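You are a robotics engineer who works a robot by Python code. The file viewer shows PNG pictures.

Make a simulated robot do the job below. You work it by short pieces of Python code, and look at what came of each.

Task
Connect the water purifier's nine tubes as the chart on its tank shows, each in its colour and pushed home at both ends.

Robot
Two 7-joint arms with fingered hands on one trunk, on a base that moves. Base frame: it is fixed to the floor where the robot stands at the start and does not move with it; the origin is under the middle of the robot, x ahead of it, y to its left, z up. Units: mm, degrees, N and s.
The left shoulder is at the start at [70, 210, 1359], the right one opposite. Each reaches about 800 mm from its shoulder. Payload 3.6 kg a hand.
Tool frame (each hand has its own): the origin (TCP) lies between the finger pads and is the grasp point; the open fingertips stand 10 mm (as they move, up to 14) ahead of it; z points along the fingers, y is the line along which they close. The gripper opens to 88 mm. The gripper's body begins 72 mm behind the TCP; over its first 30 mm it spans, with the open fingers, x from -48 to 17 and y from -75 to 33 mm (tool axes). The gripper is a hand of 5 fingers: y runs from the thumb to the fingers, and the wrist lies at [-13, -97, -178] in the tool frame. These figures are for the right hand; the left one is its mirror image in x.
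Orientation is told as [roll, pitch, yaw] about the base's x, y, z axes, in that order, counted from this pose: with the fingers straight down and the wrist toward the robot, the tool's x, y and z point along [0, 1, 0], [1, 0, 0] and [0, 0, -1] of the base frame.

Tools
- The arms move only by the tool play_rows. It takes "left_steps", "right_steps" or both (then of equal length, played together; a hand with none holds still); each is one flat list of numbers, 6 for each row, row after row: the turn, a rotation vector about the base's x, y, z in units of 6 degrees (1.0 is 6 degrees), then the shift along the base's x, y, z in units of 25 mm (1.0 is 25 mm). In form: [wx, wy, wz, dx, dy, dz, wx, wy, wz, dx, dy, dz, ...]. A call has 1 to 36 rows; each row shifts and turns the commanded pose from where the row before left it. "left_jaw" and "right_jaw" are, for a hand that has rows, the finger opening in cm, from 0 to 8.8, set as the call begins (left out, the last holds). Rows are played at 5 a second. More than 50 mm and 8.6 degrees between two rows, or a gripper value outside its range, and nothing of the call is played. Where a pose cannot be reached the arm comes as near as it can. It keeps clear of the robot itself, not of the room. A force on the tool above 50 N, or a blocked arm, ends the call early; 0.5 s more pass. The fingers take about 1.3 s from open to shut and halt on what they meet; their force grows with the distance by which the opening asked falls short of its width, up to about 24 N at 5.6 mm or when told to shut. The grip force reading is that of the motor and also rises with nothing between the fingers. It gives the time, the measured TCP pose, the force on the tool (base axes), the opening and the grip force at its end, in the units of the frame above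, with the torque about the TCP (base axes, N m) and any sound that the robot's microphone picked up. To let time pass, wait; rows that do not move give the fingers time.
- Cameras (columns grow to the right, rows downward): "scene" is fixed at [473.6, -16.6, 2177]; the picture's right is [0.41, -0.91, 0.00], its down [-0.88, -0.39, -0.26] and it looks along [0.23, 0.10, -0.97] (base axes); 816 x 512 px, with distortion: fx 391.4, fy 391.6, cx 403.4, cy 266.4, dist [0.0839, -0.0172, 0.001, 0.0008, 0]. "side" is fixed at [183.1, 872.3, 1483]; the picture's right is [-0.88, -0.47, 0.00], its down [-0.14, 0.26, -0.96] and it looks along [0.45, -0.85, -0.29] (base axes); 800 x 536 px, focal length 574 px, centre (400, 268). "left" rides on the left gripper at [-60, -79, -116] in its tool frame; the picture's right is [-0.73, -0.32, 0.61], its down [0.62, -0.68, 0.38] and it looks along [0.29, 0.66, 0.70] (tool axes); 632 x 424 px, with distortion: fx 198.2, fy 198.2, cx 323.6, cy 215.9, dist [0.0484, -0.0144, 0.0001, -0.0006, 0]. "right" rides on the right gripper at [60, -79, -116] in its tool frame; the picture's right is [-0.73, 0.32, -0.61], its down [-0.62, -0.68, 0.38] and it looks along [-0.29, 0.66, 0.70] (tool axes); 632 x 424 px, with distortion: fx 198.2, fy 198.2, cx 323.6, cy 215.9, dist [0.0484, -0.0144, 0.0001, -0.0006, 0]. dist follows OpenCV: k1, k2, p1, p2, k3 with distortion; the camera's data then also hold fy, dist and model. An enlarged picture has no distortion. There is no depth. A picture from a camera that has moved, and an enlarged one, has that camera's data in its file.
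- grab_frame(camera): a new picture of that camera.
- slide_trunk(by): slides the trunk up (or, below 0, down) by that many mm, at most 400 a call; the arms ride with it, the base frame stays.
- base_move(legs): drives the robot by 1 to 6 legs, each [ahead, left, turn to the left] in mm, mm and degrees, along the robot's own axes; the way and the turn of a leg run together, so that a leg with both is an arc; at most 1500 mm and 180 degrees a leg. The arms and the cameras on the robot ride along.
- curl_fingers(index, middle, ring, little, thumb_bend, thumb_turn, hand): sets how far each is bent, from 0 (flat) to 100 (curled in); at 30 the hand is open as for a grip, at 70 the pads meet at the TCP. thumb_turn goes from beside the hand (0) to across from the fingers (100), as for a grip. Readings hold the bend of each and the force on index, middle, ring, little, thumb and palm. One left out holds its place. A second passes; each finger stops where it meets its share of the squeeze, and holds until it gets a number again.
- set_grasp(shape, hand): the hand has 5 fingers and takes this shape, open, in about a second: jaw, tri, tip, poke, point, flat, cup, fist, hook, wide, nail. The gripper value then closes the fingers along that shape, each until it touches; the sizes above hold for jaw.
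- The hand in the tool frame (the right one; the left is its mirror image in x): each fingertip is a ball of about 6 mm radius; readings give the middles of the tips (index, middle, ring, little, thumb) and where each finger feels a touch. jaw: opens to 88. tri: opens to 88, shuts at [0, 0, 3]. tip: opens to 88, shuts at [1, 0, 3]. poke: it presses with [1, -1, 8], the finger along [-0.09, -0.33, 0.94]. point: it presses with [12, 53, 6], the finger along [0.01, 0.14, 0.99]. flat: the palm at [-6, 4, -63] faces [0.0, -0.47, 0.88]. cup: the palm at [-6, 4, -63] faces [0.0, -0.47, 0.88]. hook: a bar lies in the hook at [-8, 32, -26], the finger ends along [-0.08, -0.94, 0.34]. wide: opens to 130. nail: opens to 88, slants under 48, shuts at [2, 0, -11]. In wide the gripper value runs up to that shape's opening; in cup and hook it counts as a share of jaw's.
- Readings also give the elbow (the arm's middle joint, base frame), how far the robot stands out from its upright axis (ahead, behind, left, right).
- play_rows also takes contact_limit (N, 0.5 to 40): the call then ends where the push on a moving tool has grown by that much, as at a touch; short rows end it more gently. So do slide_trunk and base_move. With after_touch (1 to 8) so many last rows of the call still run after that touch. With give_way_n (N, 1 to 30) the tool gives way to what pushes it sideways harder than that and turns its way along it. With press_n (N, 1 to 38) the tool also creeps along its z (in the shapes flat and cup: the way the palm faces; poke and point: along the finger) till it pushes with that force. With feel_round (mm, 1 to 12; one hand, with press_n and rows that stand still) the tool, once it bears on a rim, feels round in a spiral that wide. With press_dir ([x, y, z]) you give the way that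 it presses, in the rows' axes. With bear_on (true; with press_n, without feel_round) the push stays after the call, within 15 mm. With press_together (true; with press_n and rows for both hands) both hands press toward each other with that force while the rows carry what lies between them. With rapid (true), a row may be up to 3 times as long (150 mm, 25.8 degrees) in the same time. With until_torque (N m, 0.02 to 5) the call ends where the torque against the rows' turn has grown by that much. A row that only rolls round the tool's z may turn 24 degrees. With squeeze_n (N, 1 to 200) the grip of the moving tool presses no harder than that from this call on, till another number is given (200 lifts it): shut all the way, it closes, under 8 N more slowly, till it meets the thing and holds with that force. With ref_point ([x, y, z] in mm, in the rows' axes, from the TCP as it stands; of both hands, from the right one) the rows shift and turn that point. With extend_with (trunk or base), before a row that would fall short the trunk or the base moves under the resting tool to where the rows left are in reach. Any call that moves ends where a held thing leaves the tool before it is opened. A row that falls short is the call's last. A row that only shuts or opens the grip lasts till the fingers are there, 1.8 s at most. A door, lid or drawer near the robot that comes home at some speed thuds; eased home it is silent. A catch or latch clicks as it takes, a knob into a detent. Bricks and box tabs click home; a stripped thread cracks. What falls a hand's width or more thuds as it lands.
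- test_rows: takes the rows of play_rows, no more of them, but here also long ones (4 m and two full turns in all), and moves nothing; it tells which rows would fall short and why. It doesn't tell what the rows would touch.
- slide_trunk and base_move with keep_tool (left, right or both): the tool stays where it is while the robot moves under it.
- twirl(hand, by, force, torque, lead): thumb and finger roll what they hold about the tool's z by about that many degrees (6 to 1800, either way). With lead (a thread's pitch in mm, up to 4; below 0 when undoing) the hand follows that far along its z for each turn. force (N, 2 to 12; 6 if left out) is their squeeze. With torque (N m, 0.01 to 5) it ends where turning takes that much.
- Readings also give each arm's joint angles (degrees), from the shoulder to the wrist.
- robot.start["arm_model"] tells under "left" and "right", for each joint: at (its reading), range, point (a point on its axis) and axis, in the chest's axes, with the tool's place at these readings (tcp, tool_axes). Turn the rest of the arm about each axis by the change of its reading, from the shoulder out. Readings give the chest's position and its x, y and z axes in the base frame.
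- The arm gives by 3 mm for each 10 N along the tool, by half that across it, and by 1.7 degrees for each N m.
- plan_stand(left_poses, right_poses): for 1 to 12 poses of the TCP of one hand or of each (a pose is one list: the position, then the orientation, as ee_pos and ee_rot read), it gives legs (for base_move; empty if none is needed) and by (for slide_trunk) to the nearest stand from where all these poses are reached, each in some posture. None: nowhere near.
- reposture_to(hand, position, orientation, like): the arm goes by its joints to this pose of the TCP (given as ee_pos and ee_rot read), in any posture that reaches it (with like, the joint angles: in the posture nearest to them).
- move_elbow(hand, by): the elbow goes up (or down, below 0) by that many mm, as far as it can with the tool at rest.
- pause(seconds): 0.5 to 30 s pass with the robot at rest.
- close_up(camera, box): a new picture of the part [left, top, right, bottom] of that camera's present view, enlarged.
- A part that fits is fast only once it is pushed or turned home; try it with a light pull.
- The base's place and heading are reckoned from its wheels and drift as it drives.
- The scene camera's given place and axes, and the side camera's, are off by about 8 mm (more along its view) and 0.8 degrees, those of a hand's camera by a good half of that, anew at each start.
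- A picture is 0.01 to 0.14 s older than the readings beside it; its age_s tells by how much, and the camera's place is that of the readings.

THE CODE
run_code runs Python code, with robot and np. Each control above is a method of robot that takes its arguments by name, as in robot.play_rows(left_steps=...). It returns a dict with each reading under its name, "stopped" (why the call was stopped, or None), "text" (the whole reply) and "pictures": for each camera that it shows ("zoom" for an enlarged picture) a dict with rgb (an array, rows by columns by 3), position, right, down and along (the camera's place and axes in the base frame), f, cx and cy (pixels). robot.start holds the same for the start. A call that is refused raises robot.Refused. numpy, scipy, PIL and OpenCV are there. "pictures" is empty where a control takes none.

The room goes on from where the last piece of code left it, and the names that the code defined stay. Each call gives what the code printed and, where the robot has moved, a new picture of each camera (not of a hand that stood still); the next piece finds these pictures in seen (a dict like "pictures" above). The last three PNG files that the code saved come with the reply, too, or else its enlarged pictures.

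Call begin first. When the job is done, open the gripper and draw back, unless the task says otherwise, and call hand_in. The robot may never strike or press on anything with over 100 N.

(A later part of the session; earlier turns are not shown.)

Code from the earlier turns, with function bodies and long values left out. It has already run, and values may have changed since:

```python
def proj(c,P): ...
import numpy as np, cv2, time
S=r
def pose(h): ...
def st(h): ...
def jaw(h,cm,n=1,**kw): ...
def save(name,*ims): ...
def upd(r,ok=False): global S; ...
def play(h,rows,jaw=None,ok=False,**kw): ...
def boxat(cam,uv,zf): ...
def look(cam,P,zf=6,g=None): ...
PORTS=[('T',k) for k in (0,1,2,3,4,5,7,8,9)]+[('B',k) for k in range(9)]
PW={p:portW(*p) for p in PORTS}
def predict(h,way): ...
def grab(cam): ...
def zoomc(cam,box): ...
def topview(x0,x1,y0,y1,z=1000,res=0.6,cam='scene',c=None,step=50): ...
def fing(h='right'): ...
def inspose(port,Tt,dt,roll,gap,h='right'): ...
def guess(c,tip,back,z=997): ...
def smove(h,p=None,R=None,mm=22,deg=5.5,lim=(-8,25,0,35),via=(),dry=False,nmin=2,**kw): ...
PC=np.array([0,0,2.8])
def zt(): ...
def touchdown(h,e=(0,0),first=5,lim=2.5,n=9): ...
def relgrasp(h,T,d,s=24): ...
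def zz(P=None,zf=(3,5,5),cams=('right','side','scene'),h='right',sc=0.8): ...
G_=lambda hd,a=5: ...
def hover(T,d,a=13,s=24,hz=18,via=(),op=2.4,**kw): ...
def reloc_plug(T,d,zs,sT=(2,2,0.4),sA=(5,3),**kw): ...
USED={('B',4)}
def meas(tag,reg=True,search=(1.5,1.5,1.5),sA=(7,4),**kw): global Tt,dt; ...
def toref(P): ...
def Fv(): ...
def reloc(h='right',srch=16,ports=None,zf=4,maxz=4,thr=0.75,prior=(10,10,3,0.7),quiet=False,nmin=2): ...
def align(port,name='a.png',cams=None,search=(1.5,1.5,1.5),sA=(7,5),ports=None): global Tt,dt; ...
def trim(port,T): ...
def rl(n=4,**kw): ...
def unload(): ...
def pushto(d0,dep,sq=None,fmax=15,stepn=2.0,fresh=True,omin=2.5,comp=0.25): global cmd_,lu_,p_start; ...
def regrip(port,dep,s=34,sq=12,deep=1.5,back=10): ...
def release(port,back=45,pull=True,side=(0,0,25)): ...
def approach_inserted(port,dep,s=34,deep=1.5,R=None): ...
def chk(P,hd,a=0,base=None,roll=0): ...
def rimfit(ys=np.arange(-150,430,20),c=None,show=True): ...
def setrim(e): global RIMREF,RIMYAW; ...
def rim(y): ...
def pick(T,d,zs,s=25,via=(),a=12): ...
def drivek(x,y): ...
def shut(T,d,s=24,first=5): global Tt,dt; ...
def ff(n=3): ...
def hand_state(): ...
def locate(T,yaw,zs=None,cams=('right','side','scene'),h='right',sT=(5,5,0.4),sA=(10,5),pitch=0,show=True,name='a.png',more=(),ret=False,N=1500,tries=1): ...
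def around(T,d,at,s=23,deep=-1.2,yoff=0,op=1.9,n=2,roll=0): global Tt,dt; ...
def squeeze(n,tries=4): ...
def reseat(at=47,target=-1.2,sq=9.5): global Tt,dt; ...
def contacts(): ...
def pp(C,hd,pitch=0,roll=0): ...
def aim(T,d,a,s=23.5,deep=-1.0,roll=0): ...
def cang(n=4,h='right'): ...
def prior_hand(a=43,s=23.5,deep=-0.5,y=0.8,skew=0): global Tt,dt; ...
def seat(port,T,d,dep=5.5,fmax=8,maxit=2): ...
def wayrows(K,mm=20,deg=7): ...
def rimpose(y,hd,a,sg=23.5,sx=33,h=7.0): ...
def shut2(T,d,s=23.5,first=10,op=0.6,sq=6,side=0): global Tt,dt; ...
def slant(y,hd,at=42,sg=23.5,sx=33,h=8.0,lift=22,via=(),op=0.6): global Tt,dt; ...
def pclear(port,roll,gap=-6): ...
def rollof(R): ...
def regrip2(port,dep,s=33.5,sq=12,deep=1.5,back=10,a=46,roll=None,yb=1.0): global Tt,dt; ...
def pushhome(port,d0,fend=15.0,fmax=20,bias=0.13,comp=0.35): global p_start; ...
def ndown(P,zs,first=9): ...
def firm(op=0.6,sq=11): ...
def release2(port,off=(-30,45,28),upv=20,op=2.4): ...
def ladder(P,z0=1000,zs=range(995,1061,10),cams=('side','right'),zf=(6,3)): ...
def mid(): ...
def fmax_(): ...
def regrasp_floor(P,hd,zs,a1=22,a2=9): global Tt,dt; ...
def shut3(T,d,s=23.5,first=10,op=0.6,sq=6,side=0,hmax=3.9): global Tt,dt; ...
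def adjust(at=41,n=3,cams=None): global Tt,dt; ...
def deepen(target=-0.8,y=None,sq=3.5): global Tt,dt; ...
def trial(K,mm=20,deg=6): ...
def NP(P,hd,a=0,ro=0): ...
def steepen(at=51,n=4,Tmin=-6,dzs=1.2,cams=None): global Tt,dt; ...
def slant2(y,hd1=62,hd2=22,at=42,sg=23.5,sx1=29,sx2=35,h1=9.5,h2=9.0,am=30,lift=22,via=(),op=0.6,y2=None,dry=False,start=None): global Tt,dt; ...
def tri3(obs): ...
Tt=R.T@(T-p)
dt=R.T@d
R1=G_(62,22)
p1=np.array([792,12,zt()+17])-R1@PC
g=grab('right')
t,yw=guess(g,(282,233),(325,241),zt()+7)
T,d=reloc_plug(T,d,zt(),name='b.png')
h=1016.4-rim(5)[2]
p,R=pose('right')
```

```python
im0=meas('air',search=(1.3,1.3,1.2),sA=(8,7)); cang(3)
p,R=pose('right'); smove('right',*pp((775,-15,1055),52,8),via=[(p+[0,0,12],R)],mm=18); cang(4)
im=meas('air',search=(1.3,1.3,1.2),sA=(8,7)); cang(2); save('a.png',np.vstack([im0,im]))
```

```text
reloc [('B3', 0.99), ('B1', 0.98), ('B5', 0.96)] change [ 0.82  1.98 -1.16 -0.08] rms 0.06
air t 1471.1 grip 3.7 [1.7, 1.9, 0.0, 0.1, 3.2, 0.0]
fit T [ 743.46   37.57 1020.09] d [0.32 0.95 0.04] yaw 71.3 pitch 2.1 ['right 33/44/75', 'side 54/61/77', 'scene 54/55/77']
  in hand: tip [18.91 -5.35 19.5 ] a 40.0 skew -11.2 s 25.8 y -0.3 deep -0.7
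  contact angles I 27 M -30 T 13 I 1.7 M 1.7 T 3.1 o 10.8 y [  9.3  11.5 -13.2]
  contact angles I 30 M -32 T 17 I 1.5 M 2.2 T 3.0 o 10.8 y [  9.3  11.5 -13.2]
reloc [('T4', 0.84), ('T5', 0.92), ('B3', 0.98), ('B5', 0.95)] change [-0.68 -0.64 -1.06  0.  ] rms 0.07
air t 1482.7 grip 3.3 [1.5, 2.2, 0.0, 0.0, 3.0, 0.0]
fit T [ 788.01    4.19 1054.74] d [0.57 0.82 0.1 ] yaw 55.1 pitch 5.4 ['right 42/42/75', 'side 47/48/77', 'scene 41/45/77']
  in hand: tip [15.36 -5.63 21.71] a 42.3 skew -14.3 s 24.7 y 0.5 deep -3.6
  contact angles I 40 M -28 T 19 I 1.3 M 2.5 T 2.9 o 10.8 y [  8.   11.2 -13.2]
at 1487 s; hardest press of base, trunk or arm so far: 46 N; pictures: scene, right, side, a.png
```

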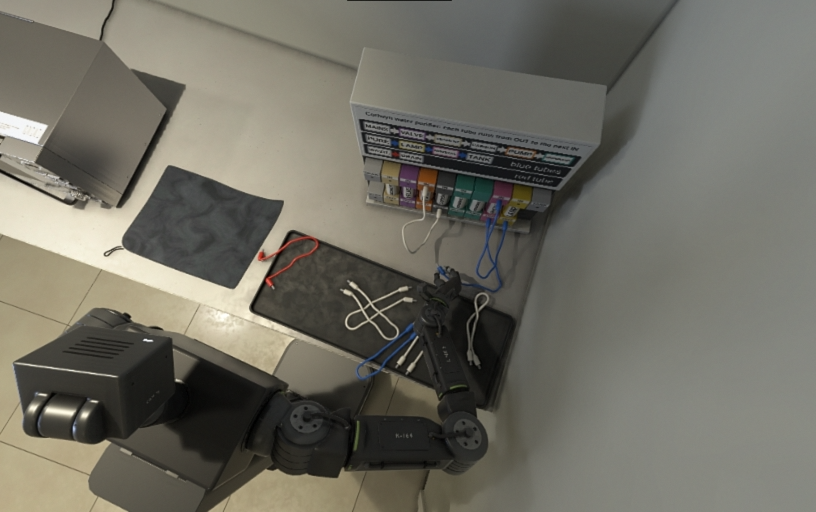

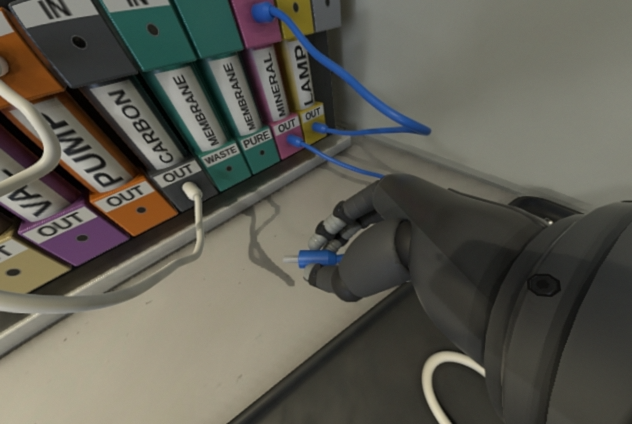

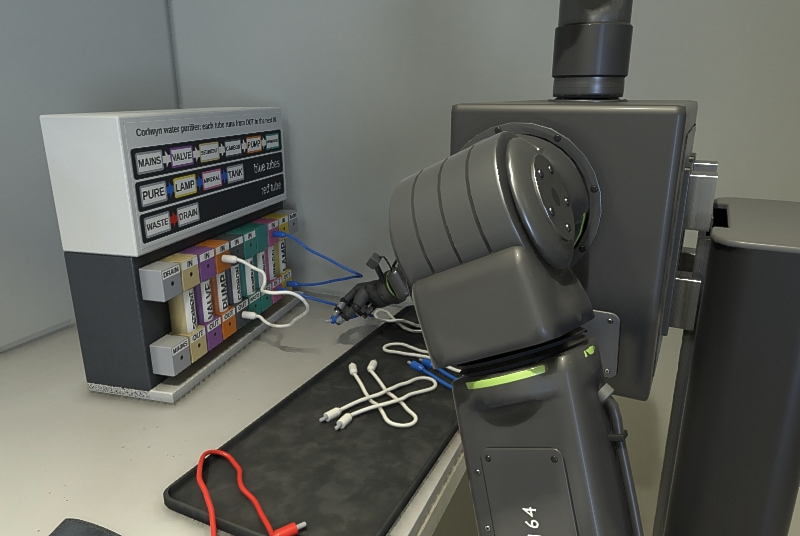

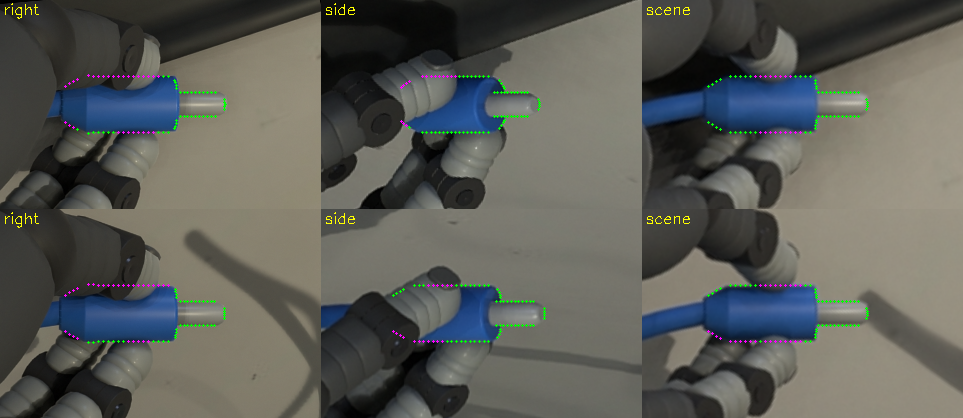

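```python
def gotoPC(C,R,via=(),mm=24,deg=8,tail=1,**kw):
    K=[pose('right')]+list(via)+[(np.array(C,float)-R@PC,R)]
    return play('right',wayrows(K,mm,deg)+[[0]*6]*tail,**kw)
R1=G_(62,43); C1=np.array([734.0,10,1014.0])
gotoPC(C1+[0,0,2],R1,via=[(C1+[4,0,14]-R1@PC,R1),(C1+[0,0,6]-R1@PC,R1)],tail=0); print(ff(),Fv())
p,R=pose('right'); e=C1-[0,0,0.6]-(p+R@PC); play('right',[[0,0,0,*(e/2/25)]]*2+[[0]*6]*2); p,R=pose('right'); print(p+R@PC,Fv()); prior_hand(42,24.5,-0.5,0.3,-11); cang(4)
im=meas('rim',search=(1.3,1.3,1.2),sA=(8,7)); p,R=pose('right'); C=p+R@(Tt-dt*24); print(C-rim(C[1])); cang(2); save('a.png',im)
```

```text
I 2.1 M 2.1 T 3.2 o 10.9 [0.26 0.25 1.3 ]
[ 734.3    10.19 1015.06] [0.65 0.53 4.93]
  contact angles I 27 M -29 T 16 I 3.1 M 2.6 T 4.7 o 9.5 y [  8.5  11.2 -12.1]
reloc [('B3', 0.99), ('B6', 0.96)] change [ 0.2  -0.73  1.4   0.  ] rms 0.01
rim t 1494.0 grip 4.6 [3.1, 2.6, 0.0, 0.1, 4.7, 0.0]
fit T [ 740.39   34.89 1014.43] d [ 0.24  0.97 -0.  ] yaw 75.8 pitch -0.2 ['right 28/36/75', 'side 50/54/77', 'scene 45/47/75']
  in hand: tip [17.71 -6.13 20.22] a 43.5 skew -13.9 s 25.6 y 0.0 deep -0.4
[ 3.06 -0.    7.02]
  contact angles I 30 M -28 T 14 I 3.2 M 2.5 T 4.6 o 9.5 y [  8.5  11.2 -12.1]
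at 1494 s; hardest press of base, trunk or arm so far: 46 N; pictures: scene, right, side, a.png
```

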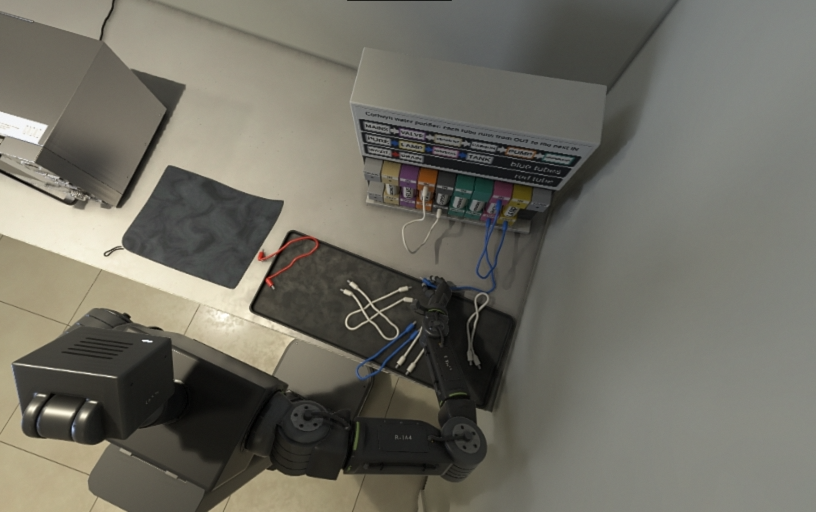

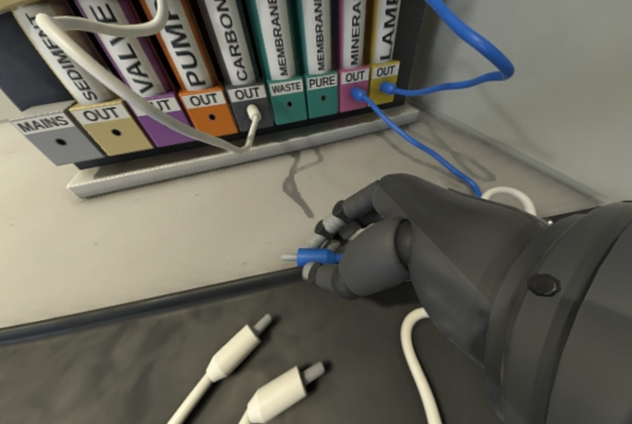

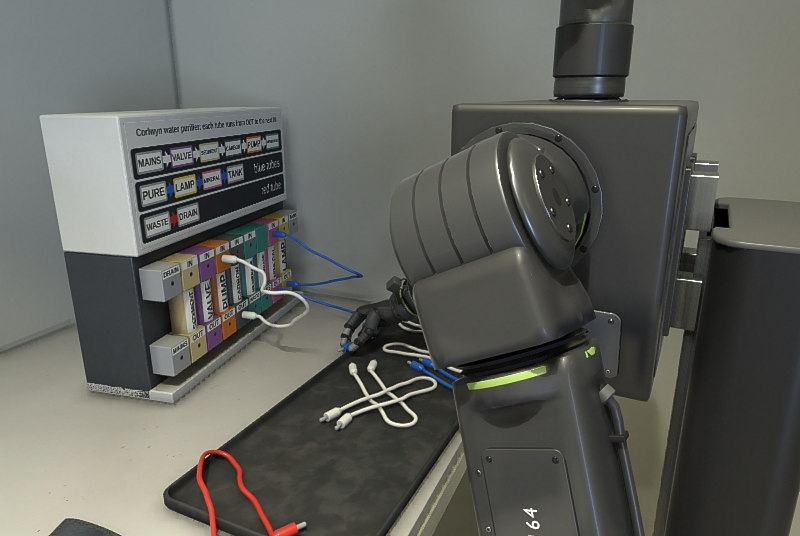

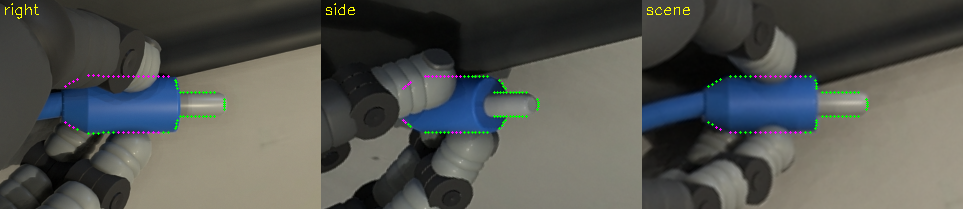

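```python
import time
def snap():
    g=grab('right') if 'GBOX' not in globals() else None
    return zoomc('right',GBOX)['rgb']
g=grab('right'); p,R=pose('right'); GBOX=boxat('right',proj(g,p+R@(Tt-dt*14)),6)
def feat(im):
    f=im.astype(np.float32); return cv2.GaussianBlur(np.clip(f[...,2]-f[...,0],0,80),(0,0),2)
def tipxy(im):
    f=im.astype(np.float32); m=(f[...,2]-f[...,0])>35; ys,xs=np.where(m); x0=np.percentile(xs,0.5); sel=(xs>x0+8)&(xs<x0+50)
    sel2=(xs>x0+130)&(xs<x0+170)
    return np.array([x0,np.percentile(ys[sel],1),np.percentile(ys[sel2],1) if sel2.any() else np.nan])
im0=snap(); print('rim',tipxy(im0),S['right_fingertips'][:2],S['right_fingertips'][4])
play('right',[[0,0,0,0,0,2.5/25]]*2+[[0]*6]); ims=[im0]
for k in range(6):
    im=snap(); print(S['time'],tipxy(im),S['right_fingertips'][:2],S['right_fingertips'][4]); A=cang(1)
    if k in (0,5): ims.append(im)
    if A[0]>55: break
    play('right',[[0]*6]*8)
save('a.png',*ims)
```

```text
rim [294. 159. 162.] [[8.1, 8.5, 3.3], [-6.6, 11.2, 4.3]] [0.8, -12.1, 2.4]
1495.4 [295. 170. 170.] [[6.4, 7.9, 3.9], [-6.6, 11.2, 4.3]] [-1.3, -13.1, 3.4]
  contact angles I 20 M -27 T -10 I 1.5 M 2.5 T 3.3 o 7.6 y [  7.9  11.2 -13.1]
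1497.1 [296. 171. 170.] [[6.4, 7.9, 3.9], [-6.6, 11.2, 4.3]] [-1.3, -13.1, 3.4]
  contact angles I 11 M -20 T -10 I 1.4 M 2.6 T 3.3 o 7.5 y [  7.9  11.2 -13.1]
1498.8 [296. 171. 170.] [[6.4, 7.9, 3.9], [-6.6, 11.2, 4.3]] [-1.3, -13.1, 3.4]
  contact angles I 17 M -24 T -11 I 1.5 M 2.5 T 3.3 o 7.5 y [  7.9  11.2 -13.1]
1500.5 [296. 171. 170.] [[6.4, 7.9, 3.9], [-6.6, 11.2, 4.3]] [-1.3, -13.1, 3.4]
  contact angles I 11 M -32 T -5 I 1.6 M 2.6 T 3.2 o 7.5 y [  7.9  11.2 -13.1]
1502.2 [296. 171. 170.] [[6.4, 7.9, 3.9], [-6.6, 11.2, 4.3]] [-1.3, -13.1, 3.4]
  contact angles I 18 M -20 T -11 I 1.4 M 2.6 T 3.3 o 7.5 y [  7.9  11.2 -13.1]
1503.9 [296. 171. 170.] [[6.4, 7.9, 3.9], [-6.6, 11.2, 4.3]] [-1.3, -13.1, 3.4]
  contact angles I 15 M -21 T -1 I 1.5 M 2.6 T 3.4 o 7.5 y [  7.9  11.2 -13.1]
at 1506 s; hardest press of base, trunk or arm so far: 46 N; pictures: scene, right, side, a.png
```

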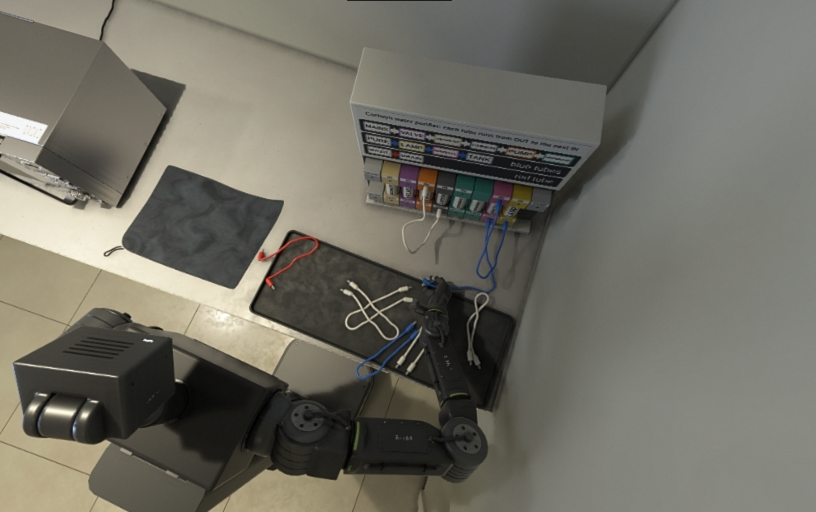

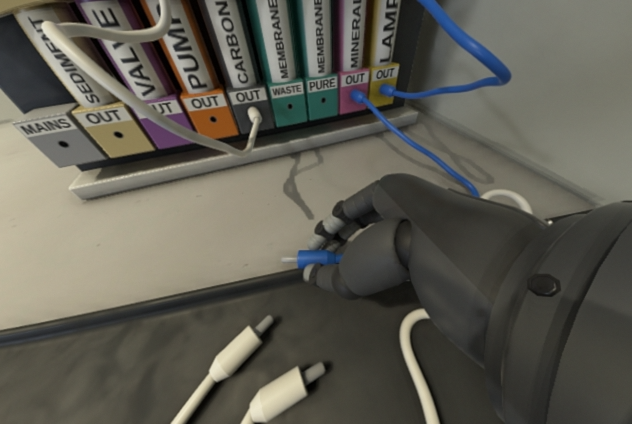

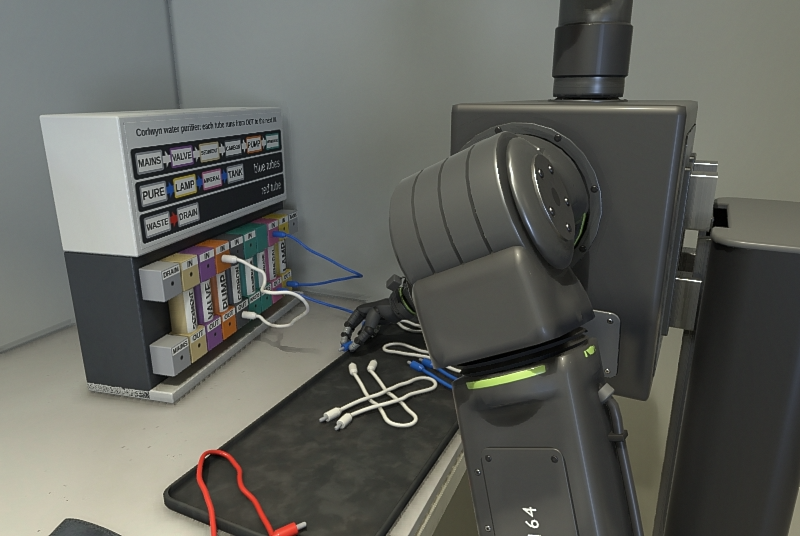

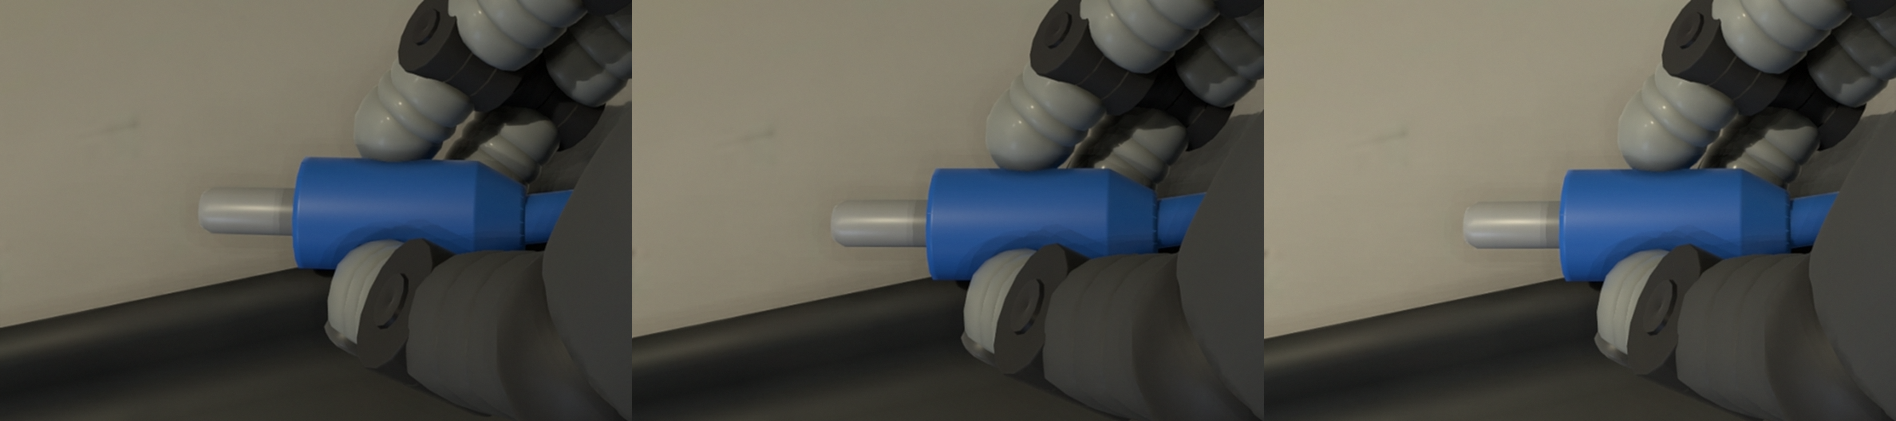

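```python
im=meas('air',search=(1.2,1.2,1.2),sA=(6,5)); save('a.png',im); print(tipxy(snap()))
port=('T',9)
def route(ro): return [pp((780,-15,1065),60,8,0),pp((830,-55,1150),42,20,0),pp((875,-120,1200),28,18,ro/2),pp((915,-185,1200),18,10,ro),inspose(port,Tt,dt,ro,20),inspose(port,Tt,dt,ro,-14)]
for ro in (0,10,20,30):
    K=[pose('right')]+route(ro); print(ro,pclear(port,ro),trial(K),predict('right',K[1:]))
print(S['robot x, y, heading'])
```

```text
reloc [('B3', 0.99), ('B6', 0.97)] change [ 0.3   0.75 -1.4  -0.02] rms 0.04
air t 1505.6 grip 3.0 [1.5, 2.6, 0.1, 0.0, 3.2, 0.0]
fit T [ 738.81   36.03 1014.92] d [0.21 0.98 0.  ] yaw 78.1 pitch 0.2 ['right 30/42/75', 'side 55/59/77', 'scene 45/45/75']
  in hand: tip [16.26 -7.33 23.88] a 43.0 skew -16.2 s 27.3 y 0.3 deep -4.3
[296.61 171.   170.  ]
0 [192.13 241.69  11.14  48.84] (24, 'every row is in reach') (array([ 67.35, 106.67,   3.14,  44.83]), np.float64(10.148824928509555), array([ 78.06,  25.77, -68.8 ,  20.69,  24.48, -51.66, 120.68]), array([ 576.69,  -18.2 , 1348.37]))
10 [190.52 254.13  11.14  38.22] (24, 'right hand would fall short: row 24 (row 24: the arm is stretched; short by 9.0 mm and 0.0 degrees; no clear p') (array([ 67.35, 106.67,   3.14,  34.21]), np.float64(5.613284950203062), array([ 82.4 ,  21.85, -69.14,   7.61,  40.53, -48.55, 108.49]), array([ 586.52,    1.63, 1368.99]))
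20 [188.99 257.3   11.14  28.36] (24, 'right hand would fall short: row 23, 24 (row 23: the arm is stretched; short by 8.0 mm and 0.0 degrees; no cle') (array([ 67.35, 106.67,   3.14,  24.35]), np.float64(10.148824928509555), array([ 82.1 ,  31.38, -76.9 ,  23.  ,  55.78, -56.62, 110.94]), array([ 567.31,  -44.75, 1366.12]))
30 [187.59 257.3   11.14  19.55] (24, 'right hand would fall short: row 22, 23, 24 (row 22: the arm is stretched; short by 7.0 mm and 2.0 degrees; no') (array([ 67.35, 106.67,   3.14,  15.54]), np.float64(10.148824928509555), array([ 82.97,  33.56, -77.95,  23.  ,  67.94, -59.95, 106.82]), array([ 562.33,  -55.03, 1370.4 ]))
[228.2, 310.3, -0.3]
at 1506 s; hardest press of base, trunk or arm so far: 46 N; pictures: scene, side, a.png
```

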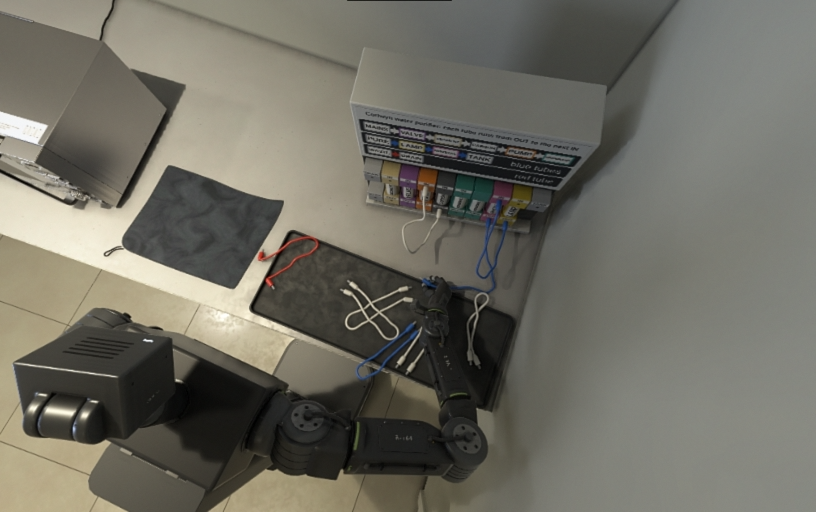

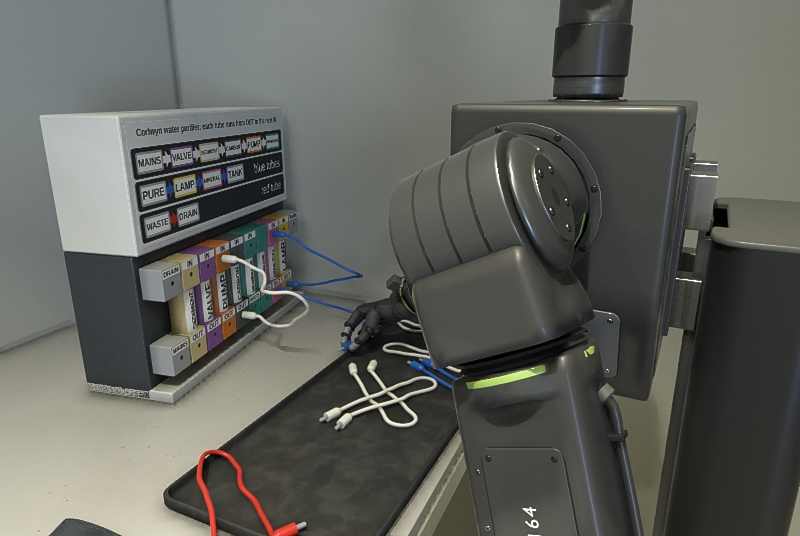

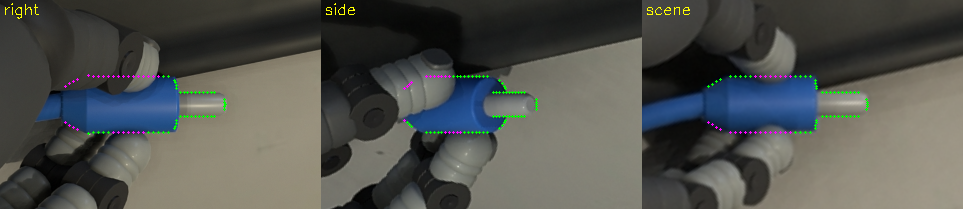

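```python
play('right',[[0,0,0,0,0,2.5/25]]*2+[[0]*6]); a=tipxy(snap()); print(S['time'],a)
play('right',[[0]*6]*10); b=tipxy(snap()); print(S['time'],b,ff())
if abs(b[1]-171)<5 and abs(b[1]-a[1])<2:
    drivek(273,310); print(S['time'],tipxy(snap()),ff())
    reloc(srch=16,ports=[q for q in PORTS if q not in USED]); print(S['time'],tipxy(snap()),ff())
```

```text
1506.4 [296. 171. 170.]
1508.4 [296. 171. 170.] I 1.5 M 2.6 T 3.3 o 7.5
base [275.3, 308.1, -0.5]
right t 1510.2 p [731.7, 8.2, 1024.9] rot [43.2, 0.0, -28.2] F [0.4, -0.5, -0.4] M [-0.02, 0.04, 0.0] open 7.5 grip 3.4 
   q [32.0, 77.2, -76.1, 111.4, -18.5, -22.5, 151.2] elbow [392.5, -198.0, 1322.1]
1510.2 [297. 171. 170.] I 1.4 M 2.6 T 3.3 o 7.5
reloc [('B0', 0.99), ('B1', 0.99), ('B3', 0.99), ('B5', 0.96), ('B6', 0.97)] change [-0.91  1.45 -0.07  0.14] rms 0.05
1510.2 [297. 171. 170.] I 1.4 M 2.6 T 3.3 o 7.5
at 1510 s; hardest press of base, trunk or arm so far: 46 N; pictures: scene, right, left, side, 4243_zoom.png, 4244_zoom.png, 4245_zoom.png
```

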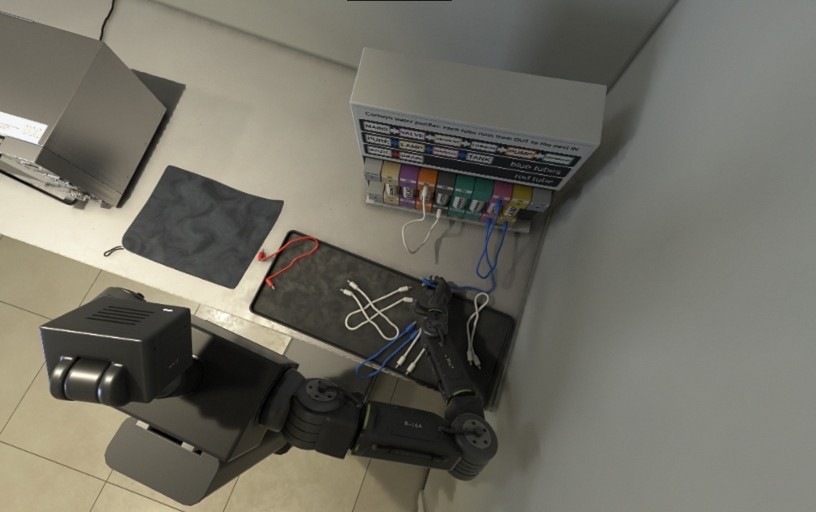

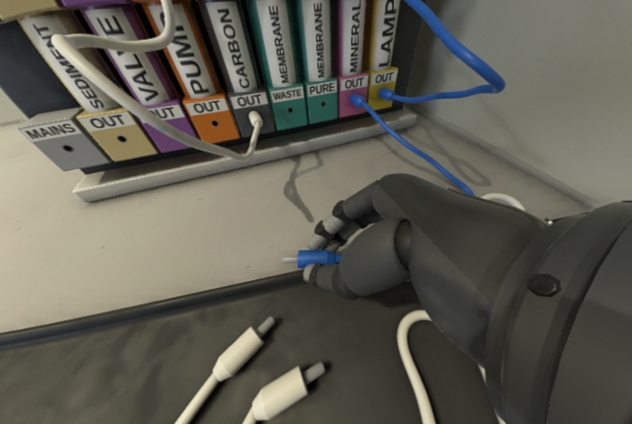

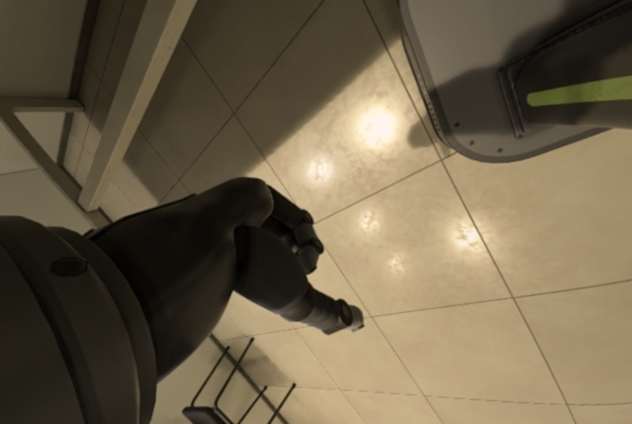

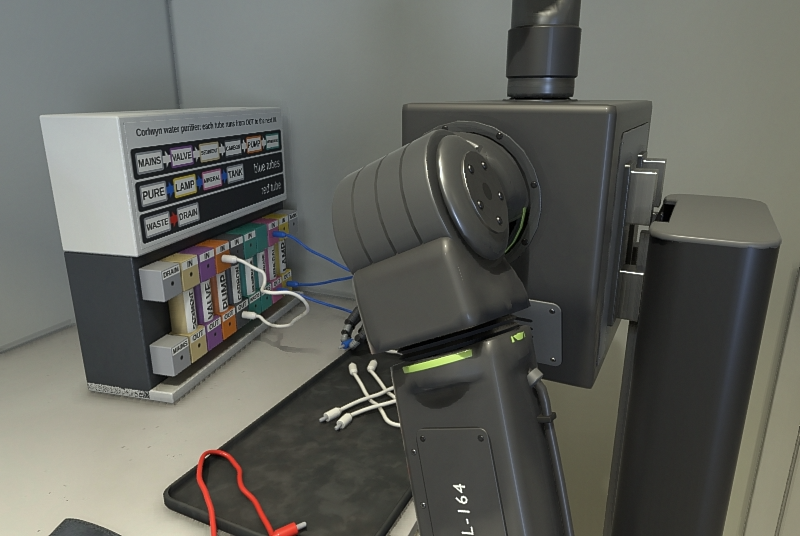

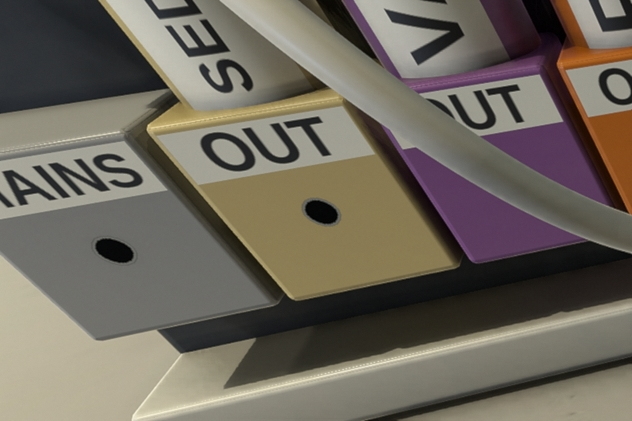

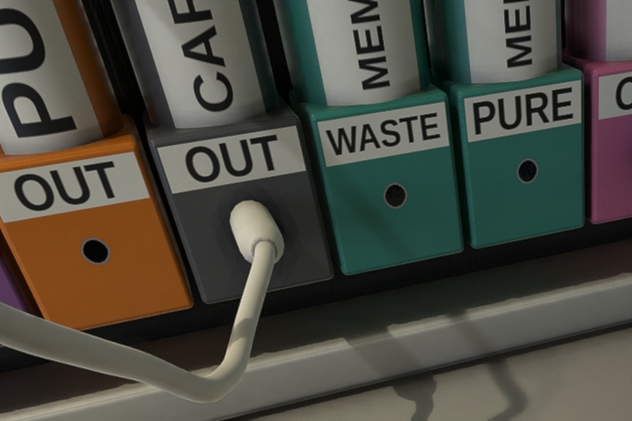

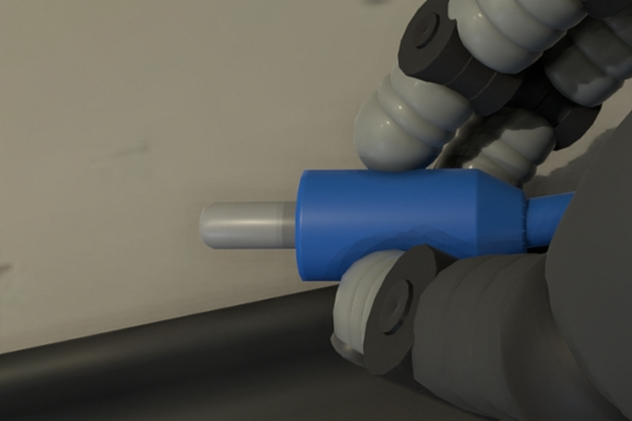

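```python
GOOD=snap().copy(); ref=tipxy(GOOD)
def stage(K,tol=10,**kw):
    for k in K:
        smove('right',*k,mm=20,**kw); t=tipxy(snap()); print(S['time'],t,ff(),Fv())
        if abs(t[1]-ref[1])>tol: print('drift!'); return False
    return True
p,R=pose('right')
ok=stage([(p+[3,0,15],R)]+route(0)[:2])
save('a.png',GOOD,snap())
```

```text
1511.1 [296. 171. 170.] I 1.5 M 2.5 T 3.4 o 7.5 [ 0.4   0.42 -0.5 ]
1512.9 [296. 171. 172.] I 1.4 M 2.4 T 3.3 o 7.6 [-0.49  0.11 -0.6 ]
1515.3 [  4.   205.16 103.  ] I 1.7 M 2.3 T 3.4 o 7.6 [ 0.6   0.38 -0.1 ]
drift!
at 1516 s; hardest press of base, trunk or arm so far: 46 N; pictures: scene, right, side, a.png
```

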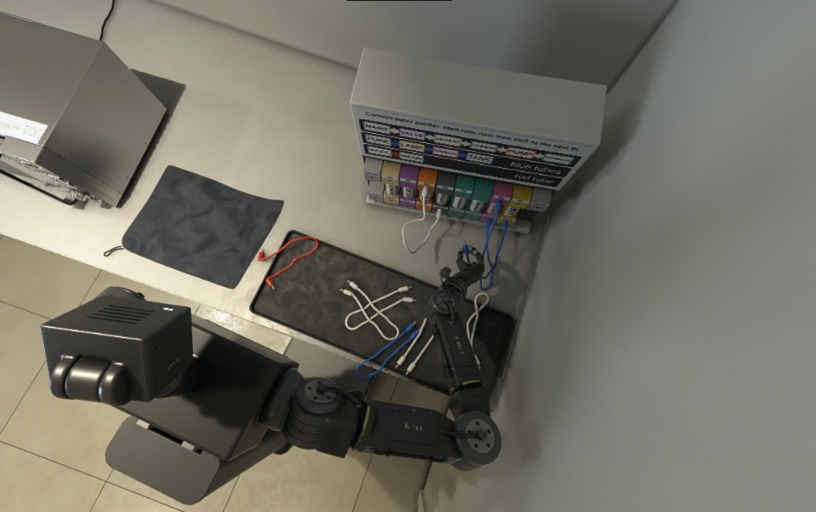

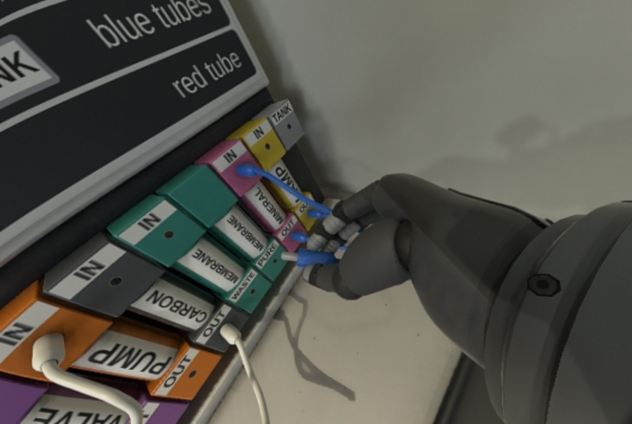

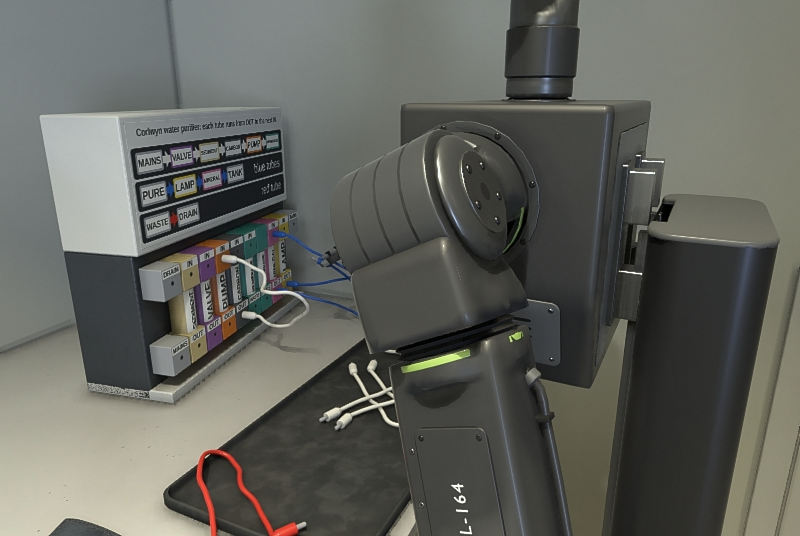

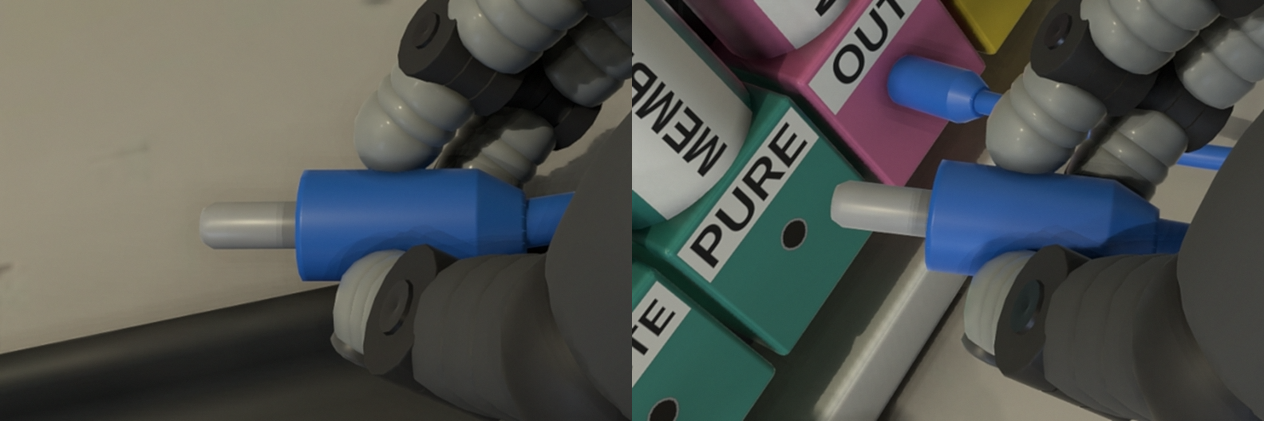

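```python
prior_hand(38,25.5,-2.5,0.5,-10)
K=route(0)
smove('right',*K[4],via=K[2:4],mm=22); print(ff(),Fv()); sn=snap()
T,d=align(port,sA=(10,10),search=(1.4,1.4,1.3),cams=('right','scene')); save('b.png',sn,snap(),look('side',PW[port],6)['rgb']); st('right')
```

```text
>> heard: thud
  >> stopped in row 9 (right hand): the held thing left the tool; the commanded pose is now the measured one
Traceback (most recent call last):
  File "code301", line 3, in <module>
    smove('right',*K[4],via=K[2:4],mm=22); print(ff(),Fv()); sn=snap()
    ~~~~~^^^^^^^^^^^^^^^^^^^^^^^^^^^^^^^^
  File "code66", line 18, in smove
    r=play(h,rows,**kw); guard(h); p1,R1=pose(h); e=np.linalg.norm(p1-p); ea=ang(R1,R)
  File "code9", line 17, in play
    r=upd(robot.play_rows(**a,**kw),ok)
  File "code9", line 11, in upd
    if (r.get('stopped') and not ok) or bad: raise Halt(str(r.get('stopped')))
                                             ^^^^^^^^^^^^^^^^^^^^^^^^^^^^^^^^^
Halt: stopped in row 9 (right hand): the held thing left the tool; the commanded pose is now the measured one
at 1522 s; hardest press of base, trunk or arm so far: 46 N; pictures: scene, right, side
```

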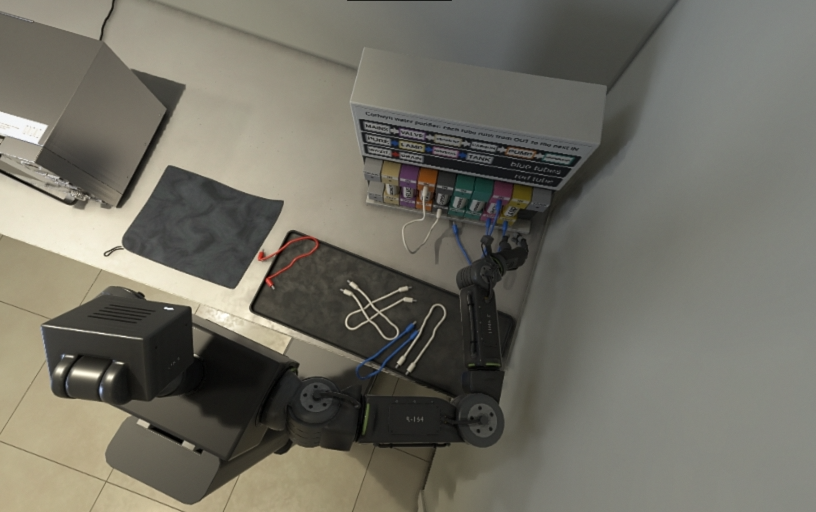

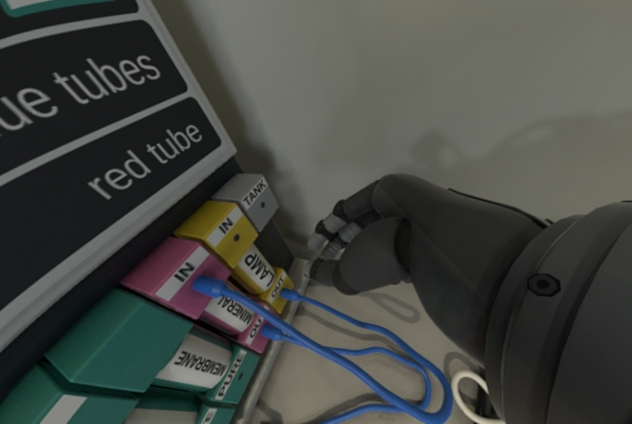

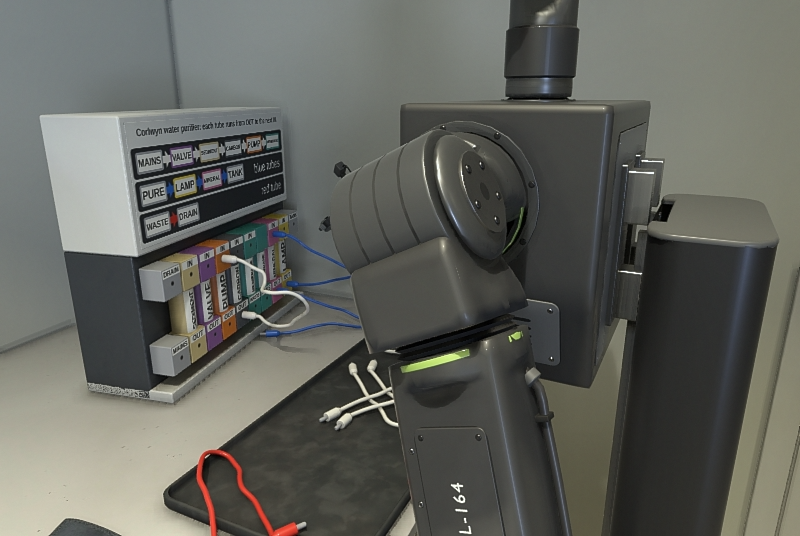

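```python
p,R=pose('right')
smove('right',np.array([800,-20,1170.]),G_(40,15),via=[(p+[-40,10,10],R),(np.array([830,-90,1215.]),G_(25,35))])
drivek(228,310); reloc(srch=16,ports=[q for q in PORTS if q not in USED])
upd(robot.set_grasp(shape='nail',hand='right')); jaw('right',1.8,2)
smove('right',np.array([815,-25,1140.]),G_(48,5)); rl()
save('a.png',topview(700,1000,-260,160,z=992,res=0.6),*zz([866,-44,992],zf=(2,4),cams=('right','side')))
```

```text
base [224.4, 307.2, -0.5]
right t 1527.4 p [800.4, -18.3, 1169.6] rot [15.1, 0.3, -49.7] F [-0.1, 1.0, 0.1] M [0.0, 0.01, -0.02] open 6.0 grip 0.1 
   q [70.7, 60.8, -76.0, 104.9, 42.0, -78.7, 101.4] elbow [457.7, -155.9, 1346.2]
reloc [('T4', 0.84), ('T8', 0.98), ('T9', 0.99), ('B2', 0.96), ('B5', 0.96), ('B6', 0.97)] change [ 1.55 -2.5   0.86 -0.05] rms 0.04
reloc [('T5', 0.93), ('B5', 0.96), ('B6', 0.97)] change [-1.61  0.56  0.02 -0.02] rms 0.03
at 1533 s; hardest press of base, trunk or arm so far: 46 N; pictures: scene, right, left, side, a.png
```

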